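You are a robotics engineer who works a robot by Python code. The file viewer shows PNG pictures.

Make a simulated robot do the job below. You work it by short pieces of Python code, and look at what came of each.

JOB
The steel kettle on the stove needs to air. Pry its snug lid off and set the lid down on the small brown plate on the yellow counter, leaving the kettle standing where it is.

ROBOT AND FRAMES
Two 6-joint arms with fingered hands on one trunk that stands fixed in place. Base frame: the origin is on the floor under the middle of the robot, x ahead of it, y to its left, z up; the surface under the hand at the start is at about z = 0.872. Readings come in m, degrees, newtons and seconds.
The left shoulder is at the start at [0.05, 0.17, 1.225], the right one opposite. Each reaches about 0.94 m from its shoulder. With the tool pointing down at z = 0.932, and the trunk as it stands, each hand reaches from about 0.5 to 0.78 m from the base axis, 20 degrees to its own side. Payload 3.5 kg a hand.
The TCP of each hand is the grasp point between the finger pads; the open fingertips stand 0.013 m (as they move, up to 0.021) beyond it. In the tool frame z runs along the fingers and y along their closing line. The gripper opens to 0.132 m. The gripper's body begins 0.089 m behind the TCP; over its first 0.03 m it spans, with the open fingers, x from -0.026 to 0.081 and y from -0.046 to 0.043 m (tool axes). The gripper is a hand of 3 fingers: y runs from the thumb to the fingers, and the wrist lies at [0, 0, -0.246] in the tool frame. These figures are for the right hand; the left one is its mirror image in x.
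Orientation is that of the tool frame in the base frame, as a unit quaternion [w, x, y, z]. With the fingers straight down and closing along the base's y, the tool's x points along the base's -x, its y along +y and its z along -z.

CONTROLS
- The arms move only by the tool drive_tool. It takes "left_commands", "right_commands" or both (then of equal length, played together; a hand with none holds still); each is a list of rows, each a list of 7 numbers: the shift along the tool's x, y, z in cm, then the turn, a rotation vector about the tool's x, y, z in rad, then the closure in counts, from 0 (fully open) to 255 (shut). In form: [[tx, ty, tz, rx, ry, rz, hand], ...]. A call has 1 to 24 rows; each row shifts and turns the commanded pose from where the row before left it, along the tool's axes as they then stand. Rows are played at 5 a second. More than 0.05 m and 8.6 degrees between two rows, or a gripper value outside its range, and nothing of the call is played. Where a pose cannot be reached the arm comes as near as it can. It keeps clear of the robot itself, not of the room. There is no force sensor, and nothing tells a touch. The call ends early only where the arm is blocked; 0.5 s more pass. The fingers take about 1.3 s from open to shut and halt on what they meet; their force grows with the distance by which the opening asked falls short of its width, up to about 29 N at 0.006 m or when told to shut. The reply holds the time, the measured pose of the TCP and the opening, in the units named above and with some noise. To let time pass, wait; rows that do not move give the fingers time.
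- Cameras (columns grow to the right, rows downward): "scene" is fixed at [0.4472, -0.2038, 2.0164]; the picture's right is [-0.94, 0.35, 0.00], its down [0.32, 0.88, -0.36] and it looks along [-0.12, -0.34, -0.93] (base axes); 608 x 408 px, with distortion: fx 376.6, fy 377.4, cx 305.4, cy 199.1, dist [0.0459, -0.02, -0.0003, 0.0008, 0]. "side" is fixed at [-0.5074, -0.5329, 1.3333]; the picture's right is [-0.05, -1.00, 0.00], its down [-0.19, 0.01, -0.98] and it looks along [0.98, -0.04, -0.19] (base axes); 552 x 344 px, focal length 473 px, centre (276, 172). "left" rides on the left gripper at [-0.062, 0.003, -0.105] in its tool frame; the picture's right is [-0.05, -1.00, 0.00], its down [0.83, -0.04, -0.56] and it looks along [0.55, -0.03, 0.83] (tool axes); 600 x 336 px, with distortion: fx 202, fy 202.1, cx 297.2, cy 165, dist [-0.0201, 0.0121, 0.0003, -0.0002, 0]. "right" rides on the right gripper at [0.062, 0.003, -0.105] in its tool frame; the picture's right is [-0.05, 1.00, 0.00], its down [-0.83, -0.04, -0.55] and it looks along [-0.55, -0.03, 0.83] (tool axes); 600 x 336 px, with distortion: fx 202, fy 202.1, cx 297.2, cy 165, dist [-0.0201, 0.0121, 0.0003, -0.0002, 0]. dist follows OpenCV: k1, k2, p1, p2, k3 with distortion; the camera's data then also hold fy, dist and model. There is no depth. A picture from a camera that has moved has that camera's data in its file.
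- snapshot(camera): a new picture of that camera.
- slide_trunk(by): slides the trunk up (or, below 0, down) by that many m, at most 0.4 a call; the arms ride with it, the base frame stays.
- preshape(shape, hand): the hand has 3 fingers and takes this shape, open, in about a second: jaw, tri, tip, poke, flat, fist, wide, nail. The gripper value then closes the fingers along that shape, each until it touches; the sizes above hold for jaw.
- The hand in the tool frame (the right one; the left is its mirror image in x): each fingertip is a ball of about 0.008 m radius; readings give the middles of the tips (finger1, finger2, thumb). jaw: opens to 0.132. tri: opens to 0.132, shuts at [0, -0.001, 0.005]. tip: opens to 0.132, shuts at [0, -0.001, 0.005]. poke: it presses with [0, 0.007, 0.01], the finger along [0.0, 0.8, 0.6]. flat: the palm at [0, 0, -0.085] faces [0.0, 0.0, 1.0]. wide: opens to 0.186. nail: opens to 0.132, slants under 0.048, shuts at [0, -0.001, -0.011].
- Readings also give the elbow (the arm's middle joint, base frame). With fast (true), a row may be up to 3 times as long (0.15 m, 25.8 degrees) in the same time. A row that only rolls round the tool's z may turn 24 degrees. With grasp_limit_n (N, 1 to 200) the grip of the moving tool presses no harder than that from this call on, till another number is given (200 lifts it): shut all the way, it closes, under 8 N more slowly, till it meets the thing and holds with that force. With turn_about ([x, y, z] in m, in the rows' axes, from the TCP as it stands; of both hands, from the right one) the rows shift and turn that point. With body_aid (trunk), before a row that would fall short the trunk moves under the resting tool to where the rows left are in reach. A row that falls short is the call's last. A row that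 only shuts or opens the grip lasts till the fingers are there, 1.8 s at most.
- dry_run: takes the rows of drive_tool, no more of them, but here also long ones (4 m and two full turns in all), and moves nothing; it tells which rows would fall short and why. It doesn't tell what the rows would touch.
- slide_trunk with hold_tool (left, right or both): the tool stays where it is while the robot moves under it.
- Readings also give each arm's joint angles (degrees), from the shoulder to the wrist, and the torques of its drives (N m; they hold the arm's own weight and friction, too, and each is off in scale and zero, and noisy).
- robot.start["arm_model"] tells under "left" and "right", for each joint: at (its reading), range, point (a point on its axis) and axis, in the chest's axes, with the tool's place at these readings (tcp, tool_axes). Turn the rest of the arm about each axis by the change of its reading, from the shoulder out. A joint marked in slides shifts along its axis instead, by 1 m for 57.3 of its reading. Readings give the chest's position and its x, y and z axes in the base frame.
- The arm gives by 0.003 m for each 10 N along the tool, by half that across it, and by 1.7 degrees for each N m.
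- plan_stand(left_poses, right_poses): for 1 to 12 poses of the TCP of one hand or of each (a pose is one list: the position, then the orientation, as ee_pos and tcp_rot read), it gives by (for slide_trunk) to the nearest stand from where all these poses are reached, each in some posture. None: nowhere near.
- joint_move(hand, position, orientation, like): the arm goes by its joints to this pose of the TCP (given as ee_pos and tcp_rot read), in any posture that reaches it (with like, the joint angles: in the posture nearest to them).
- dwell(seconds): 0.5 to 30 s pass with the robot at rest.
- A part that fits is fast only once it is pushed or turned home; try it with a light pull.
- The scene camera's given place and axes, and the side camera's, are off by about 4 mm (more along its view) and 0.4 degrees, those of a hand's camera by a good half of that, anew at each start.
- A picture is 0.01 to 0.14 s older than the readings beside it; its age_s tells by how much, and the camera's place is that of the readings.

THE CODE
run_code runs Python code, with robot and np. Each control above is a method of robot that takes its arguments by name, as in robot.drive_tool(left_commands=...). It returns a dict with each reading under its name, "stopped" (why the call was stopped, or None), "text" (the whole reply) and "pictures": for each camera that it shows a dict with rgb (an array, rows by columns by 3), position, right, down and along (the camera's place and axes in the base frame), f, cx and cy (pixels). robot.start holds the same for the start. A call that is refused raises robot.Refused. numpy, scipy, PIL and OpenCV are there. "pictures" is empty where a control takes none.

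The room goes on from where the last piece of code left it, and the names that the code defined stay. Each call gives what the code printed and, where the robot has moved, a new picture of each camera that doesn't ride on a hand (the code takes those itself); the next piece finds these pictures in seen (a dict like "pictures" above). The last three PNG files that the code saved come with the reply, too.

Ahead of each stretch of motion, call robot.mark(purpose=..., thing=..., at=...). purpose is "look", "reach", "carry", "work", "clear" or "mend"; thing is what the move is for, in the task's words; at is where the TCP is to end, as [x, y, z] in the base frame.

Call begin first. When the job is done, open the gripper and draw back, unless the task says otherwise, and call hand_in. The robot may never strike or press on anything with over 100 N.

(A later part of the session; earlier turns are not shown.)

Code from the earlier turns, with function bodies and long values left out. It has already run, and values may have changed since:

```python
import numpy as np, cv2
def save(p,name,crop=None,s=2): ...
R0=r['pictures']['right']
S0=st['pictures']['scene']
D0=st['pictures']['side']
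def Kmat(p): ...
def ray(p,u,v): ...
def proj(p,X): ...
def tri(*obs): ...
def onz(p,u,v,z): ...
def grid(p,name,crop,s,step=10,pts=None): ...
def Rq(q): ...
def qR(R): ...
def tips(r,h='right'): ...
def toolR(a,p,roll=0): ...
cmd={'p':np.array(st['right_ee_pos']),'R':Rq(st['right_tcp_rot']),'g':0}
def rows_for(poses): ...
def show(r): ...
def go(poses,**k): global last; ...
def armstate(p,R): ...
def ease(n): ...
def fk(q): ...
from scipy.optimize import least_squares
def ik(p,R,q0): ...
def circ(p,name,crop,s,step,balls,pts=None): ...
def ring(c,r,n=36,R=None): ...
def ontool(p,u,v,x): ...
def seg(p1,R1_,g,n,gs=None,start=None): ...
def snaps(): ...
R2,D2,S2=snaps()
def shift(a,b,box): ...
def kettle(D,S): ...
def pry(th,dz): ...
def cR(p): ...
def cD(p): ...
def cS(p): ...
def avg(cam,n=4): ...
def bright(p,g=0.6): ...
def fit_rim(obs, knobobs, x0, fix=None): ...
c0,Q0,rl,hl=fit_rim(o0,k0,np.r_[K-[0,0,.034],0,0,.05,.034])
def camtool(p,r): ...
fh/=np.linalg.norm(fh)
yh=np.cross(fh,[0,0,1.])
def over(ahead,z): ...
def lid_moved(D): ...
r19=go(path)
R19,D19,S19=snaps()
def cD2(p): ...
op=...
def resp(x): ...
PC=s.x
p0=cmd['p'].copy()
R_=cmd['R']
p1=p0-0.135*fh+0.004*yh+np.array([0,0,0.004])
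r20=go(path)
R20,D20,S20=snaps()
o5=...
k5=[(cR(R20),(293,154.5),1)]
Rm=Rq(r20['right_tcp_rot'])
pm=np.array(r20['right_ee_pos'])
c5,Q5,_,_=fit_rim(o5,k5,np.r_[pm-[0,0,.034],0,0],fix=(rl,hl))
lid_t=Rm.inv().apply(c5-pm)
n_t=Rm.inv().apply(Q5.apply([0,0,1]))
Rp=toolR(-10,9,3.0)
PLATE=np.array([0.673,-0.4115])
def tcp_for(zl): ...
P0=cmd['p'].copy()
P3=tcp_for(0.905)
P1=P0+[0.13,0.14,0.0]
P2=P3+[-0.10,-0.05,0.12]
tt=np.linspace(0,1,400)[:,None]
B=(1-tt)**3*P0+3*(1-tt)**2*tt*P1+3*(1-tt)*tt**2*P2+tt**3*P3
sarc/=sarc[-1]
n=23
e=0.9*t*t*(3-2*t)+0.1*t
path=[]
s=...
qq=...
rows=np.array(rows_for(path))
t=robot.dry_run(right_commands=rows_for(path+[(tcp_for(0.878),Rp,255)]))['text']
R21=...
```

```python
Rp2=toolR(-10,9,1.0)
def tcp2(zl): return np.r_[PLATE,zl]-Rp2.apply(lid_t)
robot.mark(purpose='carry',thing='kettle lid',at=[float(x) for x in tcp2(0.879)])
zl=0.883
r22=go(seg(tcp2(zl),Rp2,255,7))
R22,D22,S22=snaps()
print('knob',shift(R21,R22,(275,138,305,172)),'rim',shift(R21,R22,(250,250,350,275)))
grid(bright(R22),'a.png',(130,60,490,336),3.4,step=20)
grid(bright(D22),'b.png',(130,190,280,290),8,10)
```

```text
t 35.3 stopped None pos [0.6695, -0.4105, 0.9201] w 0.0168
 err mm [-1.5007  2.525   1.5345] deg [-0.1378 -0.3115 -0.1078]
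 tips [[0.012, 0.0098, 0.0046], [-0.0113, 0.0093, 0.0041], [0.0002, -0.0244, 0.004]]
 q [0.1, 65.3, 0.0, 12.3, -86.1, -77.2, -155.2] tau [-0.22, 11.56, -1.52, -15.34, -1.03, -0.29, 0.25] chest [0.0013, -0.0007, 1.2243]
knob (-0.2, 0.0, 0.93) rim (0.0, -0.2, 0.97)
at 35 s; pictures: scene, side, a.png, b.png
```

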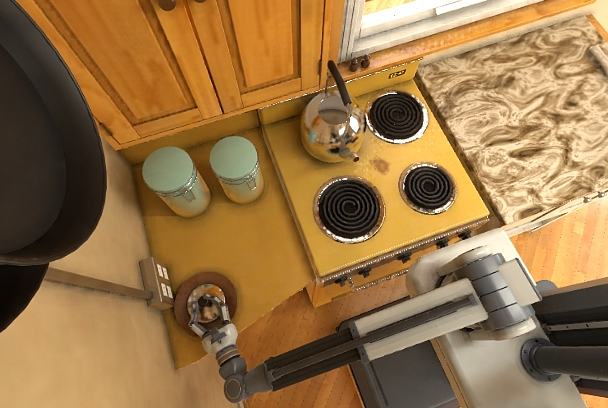

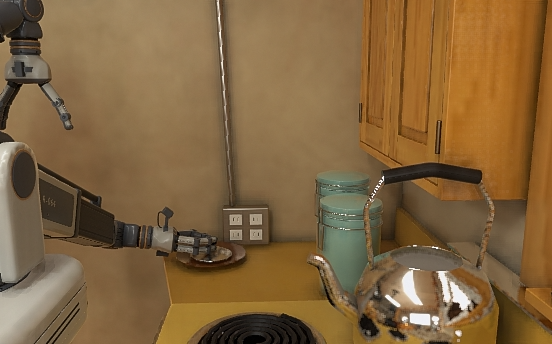

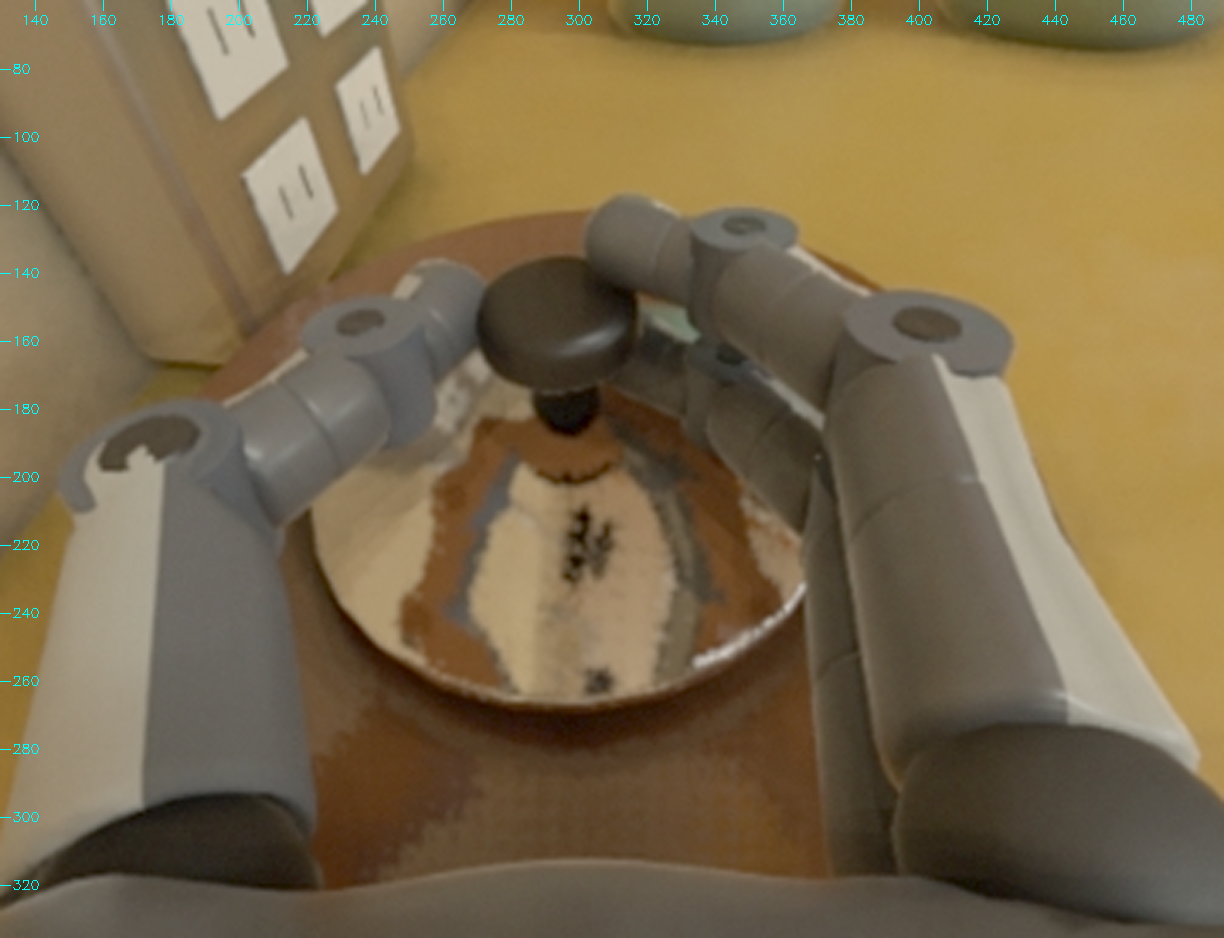

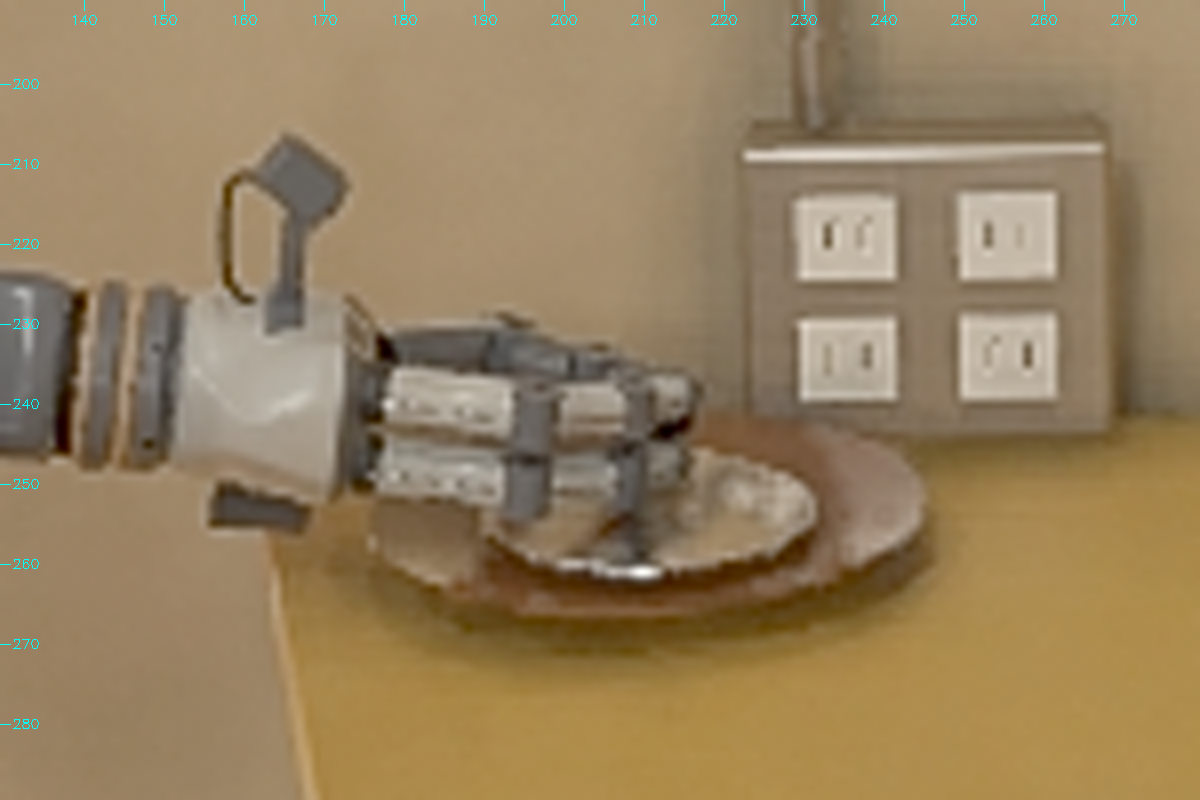

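```python
for dz in (0.004,0.002,0.002,0.002):
    r23=go(seg(cmd['p']-np.array([0,0,dz]),Rp2,255,2))
    R23=robot.snapshot(camera='right')['pictures']['right']
    a=shift(R22,R23,(275,138,305,172));b=shift(R22,R23,(265,250,335,268));print('knob',a,'rim',b)
    tau=r23['right_joint torques']
    if tau[4]>-0.75 or abs(b[1])>1.2 or abs(a[1])>0.8: break
R23,D23,S23=snaps()
grid(bright(R23),'a.png',(130,60,490,336),3.4,step=20)
grid(bright(D23),'b.png',(130,190,280,290),8,10)
```

```text
t 36.0 stopped None pos [0.67, -0.4107, 0.9157] w 0.017
 err mm [-1.0007  2.325   1.1345] deg [-0.0716 -0.3683 -0.0504]
 tips [[0.012, 0.0098, 0.0046], [-0.0113, 0.0093, 0.0041], [0.0002, -0.0244, 0.004]]
 q [0.1, 65.0, 0.0, 12.4, -86.1, -77.2, -154.8] tau [0.05, 11.5, -1.41, -15.39, -0.95, -0.3, 0.22] chest [0.0013, -0.0007, 1.2243]
knob (0.0, 0.2, 0.99) rim (0.2, -0.4, 0.98)
t 36.9 stopped None pos [0.6699, -0.4105, 0.9151] w 0.017
 err mm [-1.1007  2.525   2.5345] deg [-0.2417 -0.4352 -0.1171]
 tips [[0.012, 0.0098, 0.0046], [-0.012, 0.0109, 0.0048], [0.0002, -0.0244, 0.004]]
 q [0.1, 64.8, 0.0, 12.5, -86.3, -77.2, -154.6] tau [-0.48, 9.65, -1.41, -13.05, -0.05, -0.15, 0.22] chest [0.0002, -0.0002, 1.2252]
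knob (0.2, 0.0, 0.99) rim (0.2, -1.0, 0.94)
at 37 s; pictures: scene, side, a.png, b.png
```

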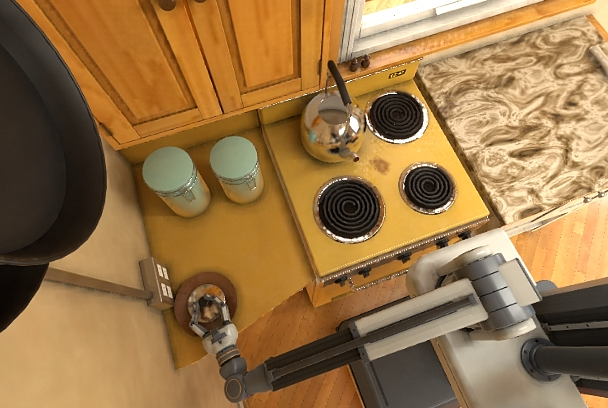

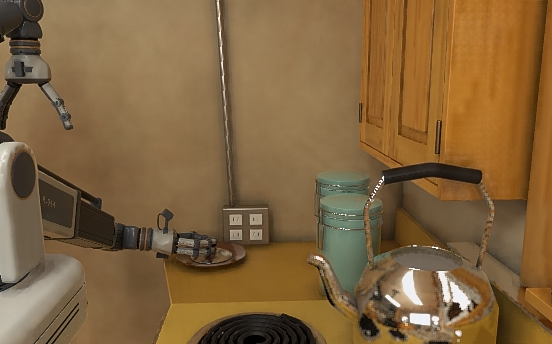

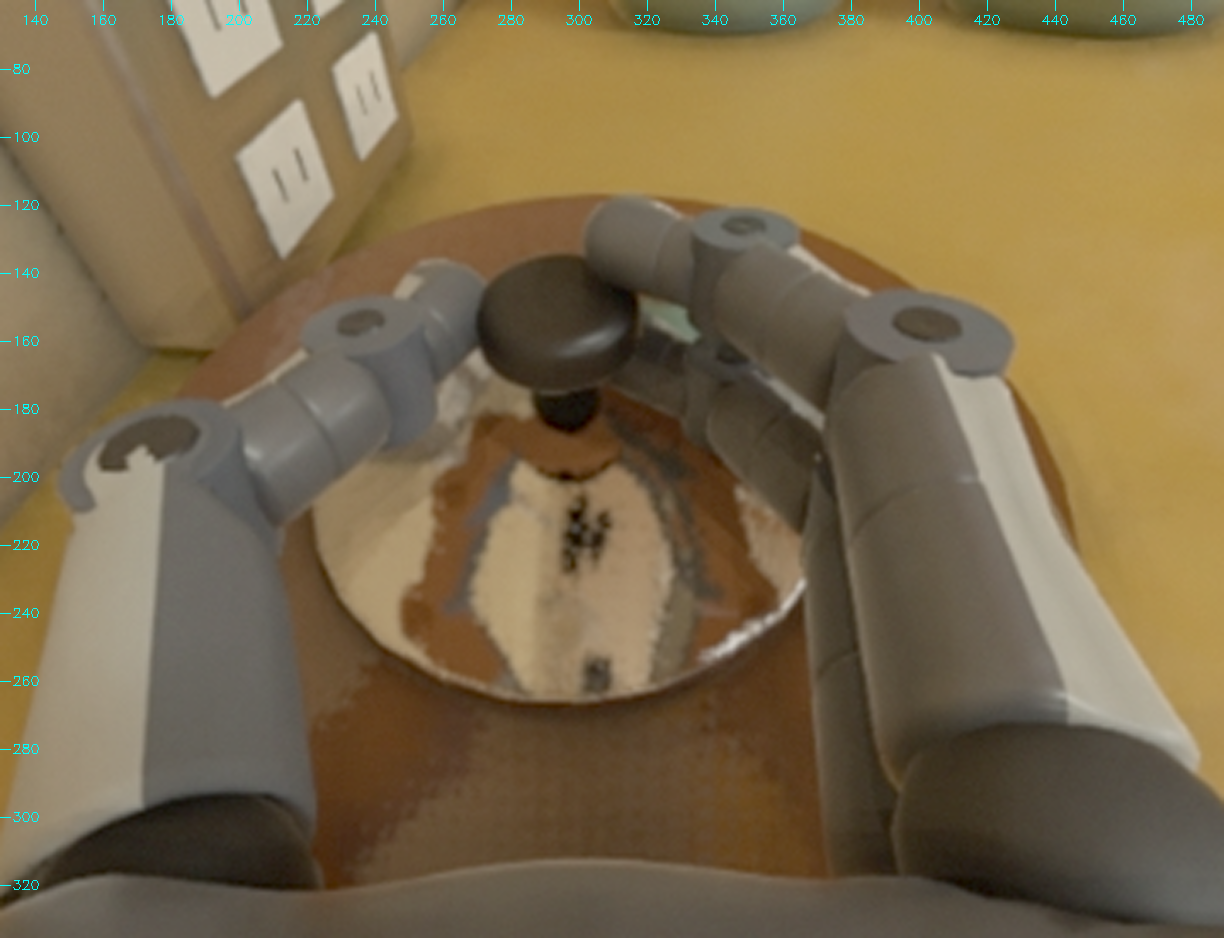

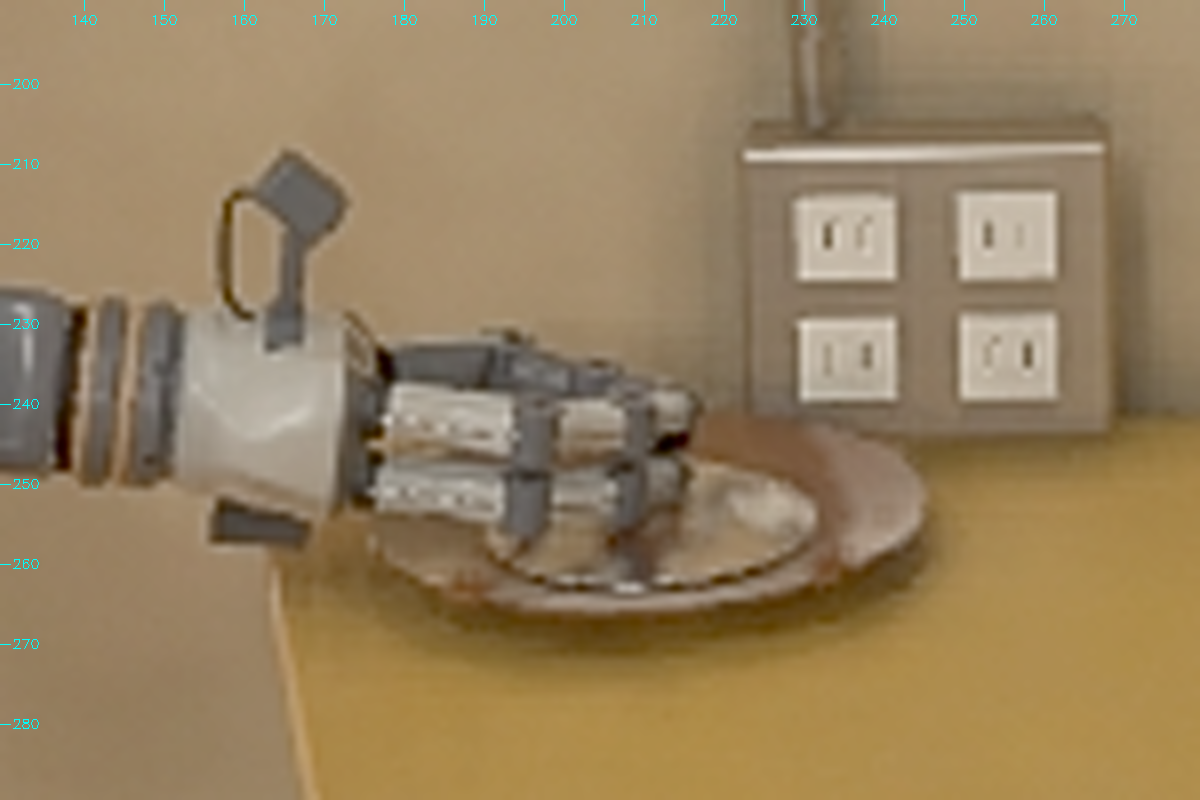

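```python
p=cmd['p']+np.array([0,0,0.0018])
robot.mark(purpose='clear',thing='kettle lid',at=[0.62,-0.33,1.04])
r24=go([(p,Rp2,255),(p,Rp2,145)])
R24,D24,S24=snaps()
print('knob',shift(R23,R24,(275,138,305,172)))
grid(bright(R24),'a.png',(130,60,490,336),3.4,step=20)
grid(bright(D24),'b.png',(130,190,280,290),8,10)
```

```text
t 38.5 stopped None pos [0.6704, -0.4125, 0.9159] w 0.0579
 err mm [-0.6007  0.525   1.5345] deg [-0.1382 -0.3296  0.1198]
 tips [[0.0117, 0.0368, 0.0048], [-0.0118, 0.0364, 0.0052], [-0.0009, -0.0383, 0.005]]
 q [0.2, 65.0, 0.0, 12.4, -86.1, -77.1, -154.8] tau [-0.57, 11.62, -1.6, -14.59, -0.83, -0.25, 0.16] chest [0.0004, -0.0004, 1.2251]
knob (0.8, 1.4, 0.92)
at 39 s; pictures: scene, side, a.png, b.png
```

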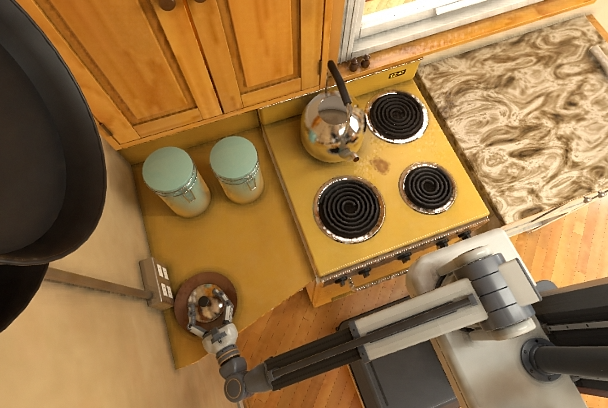

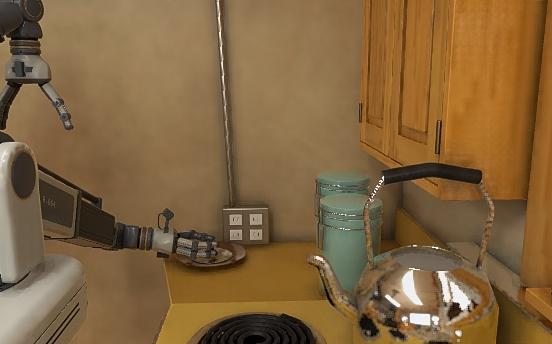

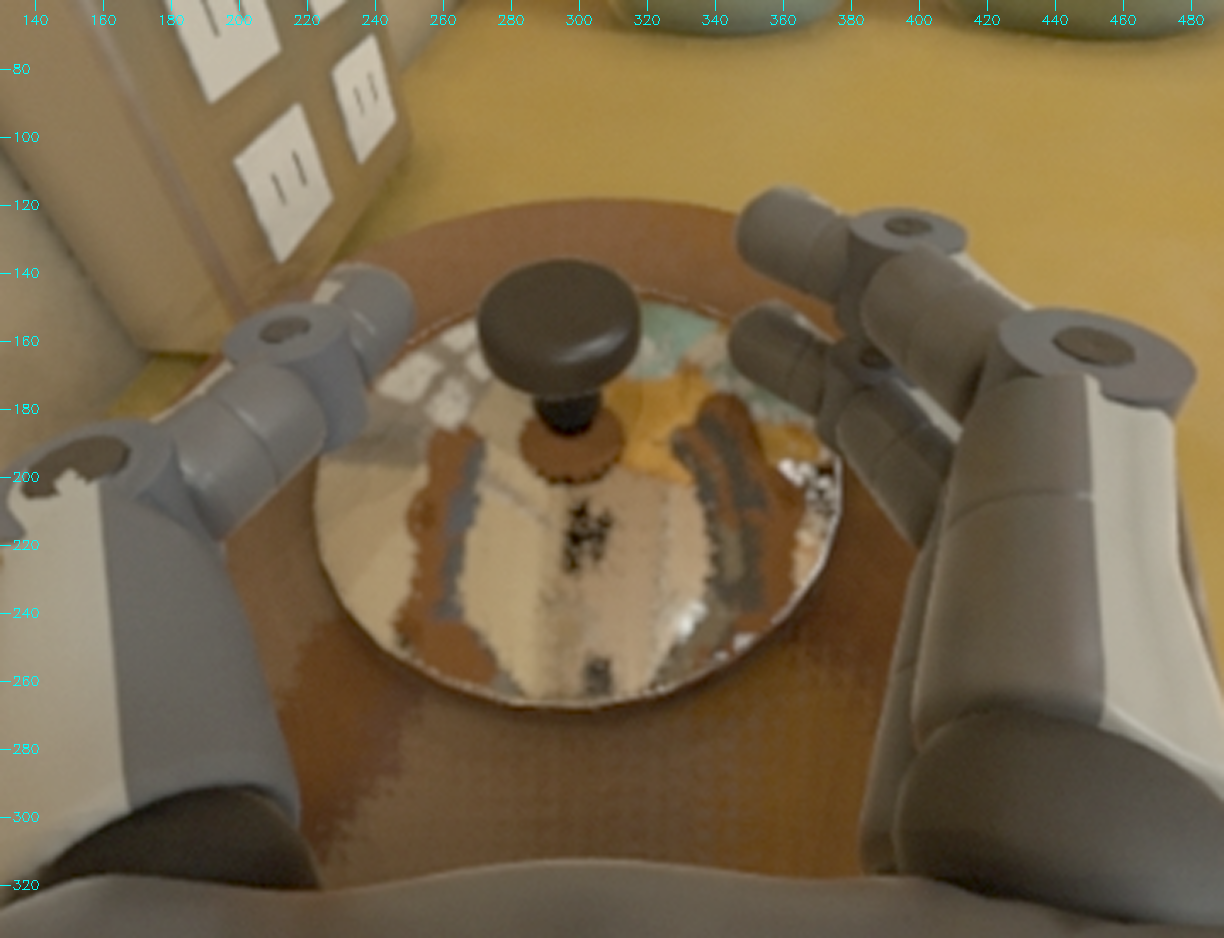

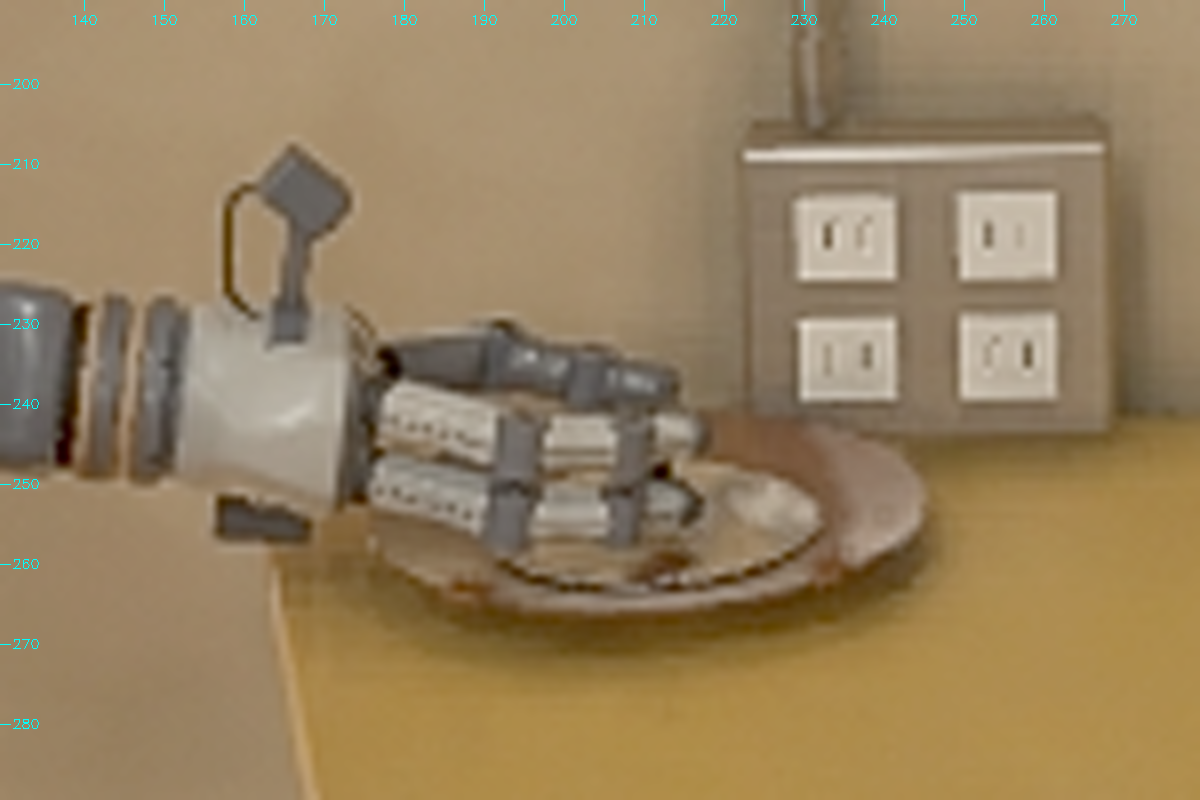

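```python
p0=cmd['p'].copy();p1=np.array([0.61,-0.375,1.03])
robot.mark(purpose='clear',thing='kettle lid',at=[float(x) for x in p1])
path=[]
for s in ease(9):
    h=max(0,(s-0.15)/0.85)**1.3
    path.append((p0+(p1-p0)*np.array([h,h,s]),Rp2,round(145*(1-min(1,max(0,(s-0.15)/0.6))))))
t=robot.dry_run(right_commands=rows_for(path))['text'];print(t);assert 'every row is in reach' in t
r25=go(path,grasp_limit_n=200)
R25,D25,S25=snaps();kettle(D25,S25)
for n,b in dict(plate=(170,266,242,290),jar1=(208,134,266,205),jar2=(140,144,212,220),shakers=(347,52,372,74),knobs=(330,258,400,292)).items(): print(n,shift(S0,S25,b))
grid(bright(D25),'a.png',(130,150,520,344),3.2,20)
grid(bright(S25,.8),'b.png',(130,40,450,380),3.4,20)
grid(bright(R25),'c.png',(0,0,600,336),2,50)
```

```text
every row is in reach
right fingertips at the last pose, as now bent (base frame): [[0.574, -0.387, 1.041], [0.573, -0.383, 1.017], [0.647, -0.371, 1.031]]
t 40.9 stopped None pos [0.6097, -0.3735, 1.0305] w 0.1319
 err mm [-0.3  1.5  0.5] deg [ 0.0324 -0.2445 -0.0411]
 tips [[0.0115, 0.0736, 0.0051], [-0.0123, 0.0741, 0.0047], [-0.0002, -0.0748, 0.0042]]
 q [-4.0, 73.4, 0.0, 6.8, -83.0, -81.7, -163.1] tau [-0.5, 9.32, -1.68, -9.77, -0.96, -0.23, 0.24] chest [0.0004, -0.0004, 1.2251]
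side: handle end (0.0, 0.0, 1.0) spout (0.0, 0.0, 0.94) | scene: handle (-0.2, 0.0, 0.99) spout (0.0, 0.2, 0.93)
plate (-0.2, -0.8, 0.89)
jar1 (2.8, 9.8, 0.46)
jar2 (0.0, 0.0, 0.99)
shakers (0.0, 0.0, 1.0)
knobs (0.0, 0.0, 0.61)
at 41 s; pictures: scene, side, a.png, b.png, c.png
```

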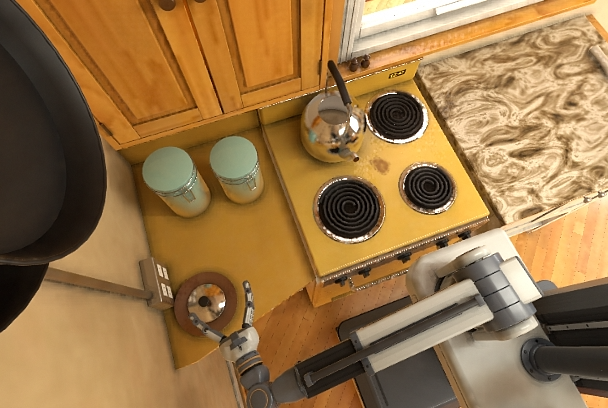

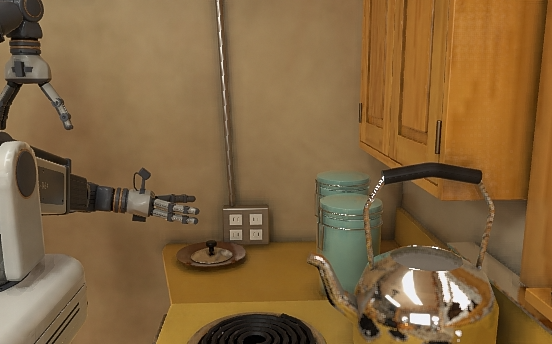

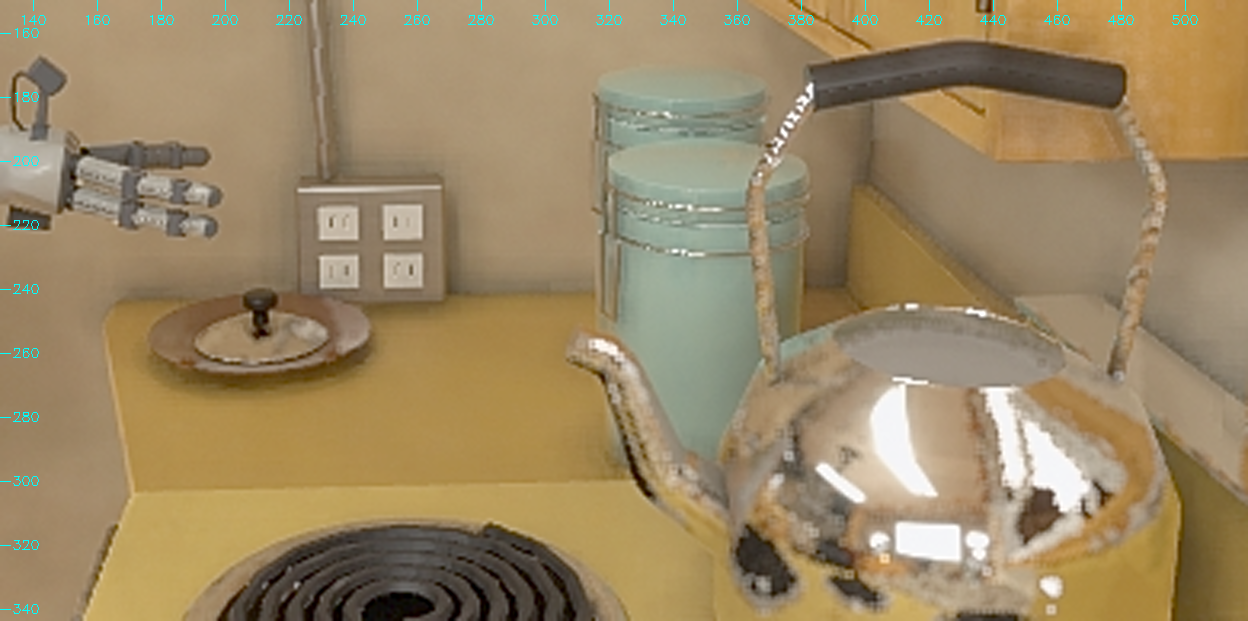

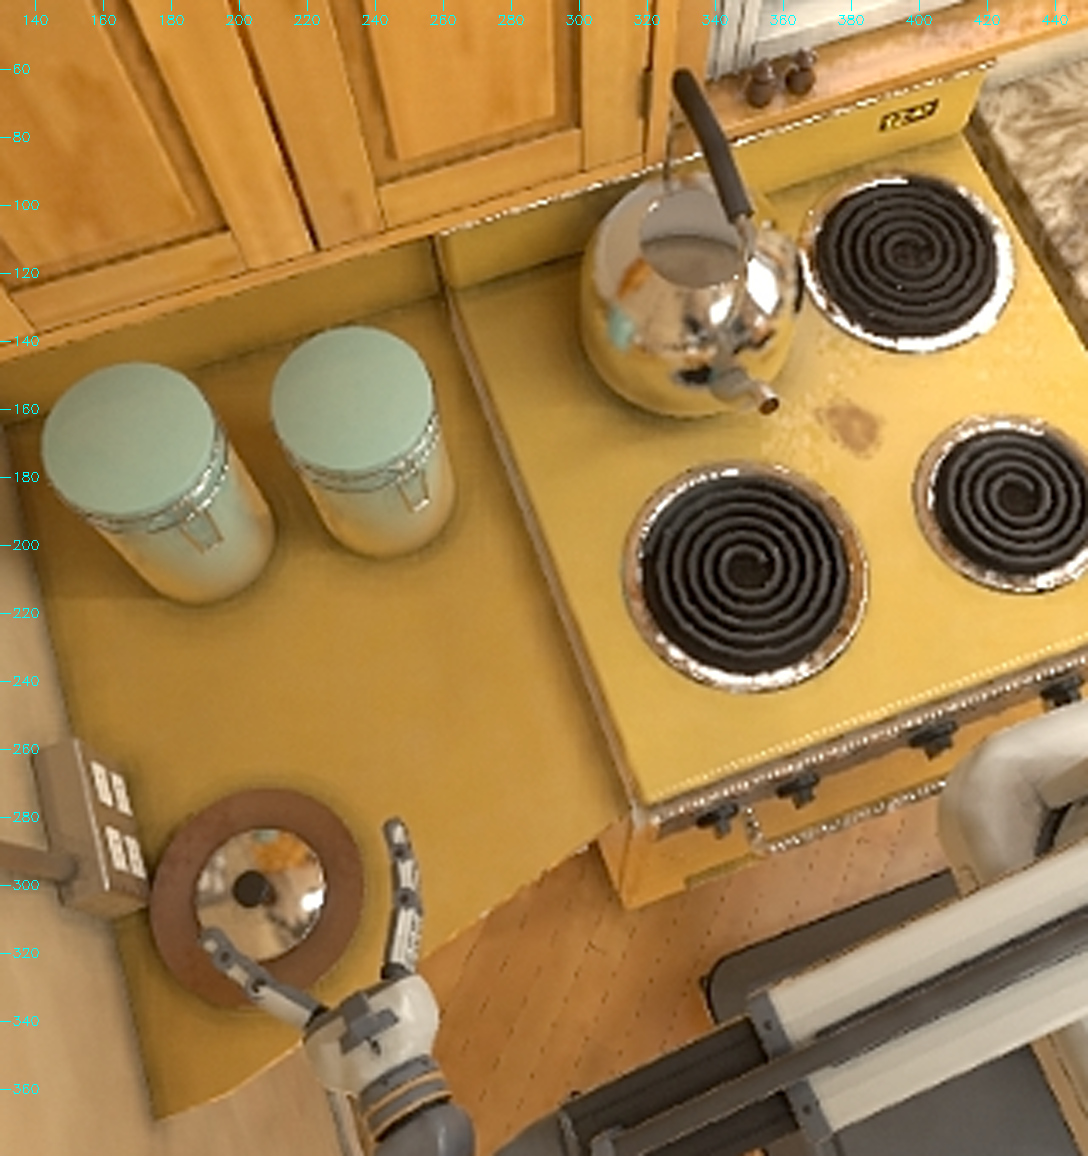

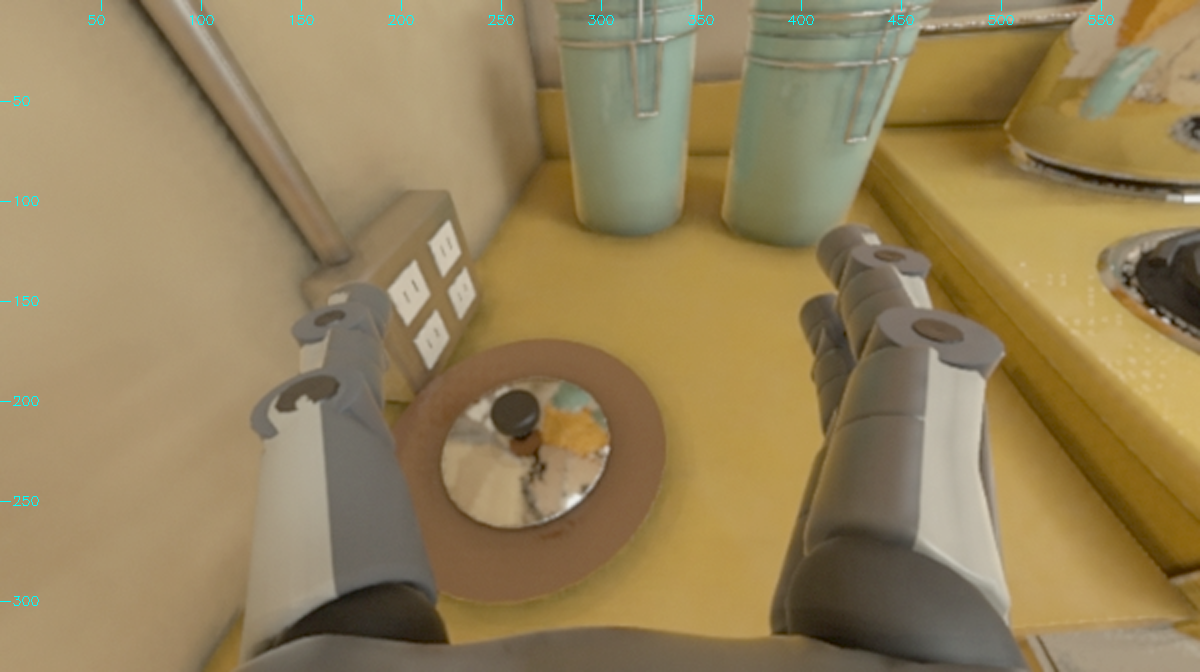

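```python
print('jar1',shift(D0,D25,(316,190,360,232)),'jar1 scene',shift(S2,S25,(208,134,260,200)),'plate side',shift(D0,D25,(172,244,190,268)),shift(D0,D25,(234,240,250,266)))
print(tri((cS(S25),203.3,301),(cD2(D25),211,243)),PC)
```

```text
jar1 (0.0, 0.0, 0.99) jar1 scene (0.0, -0.2, 0.89) plate side (0.0, 0.0, 0.91) (0.0, 0.0, 0.98)
(array([ 0.6749, -0.4124,  0.9149]), [0.0004, 0.0004]) [ 0.6726 -0.412   0.8904  0.0901]
at 41 s; pictures: none, as the robot has not moved
```

Request:
hand_in()

```text
Handed in.
```

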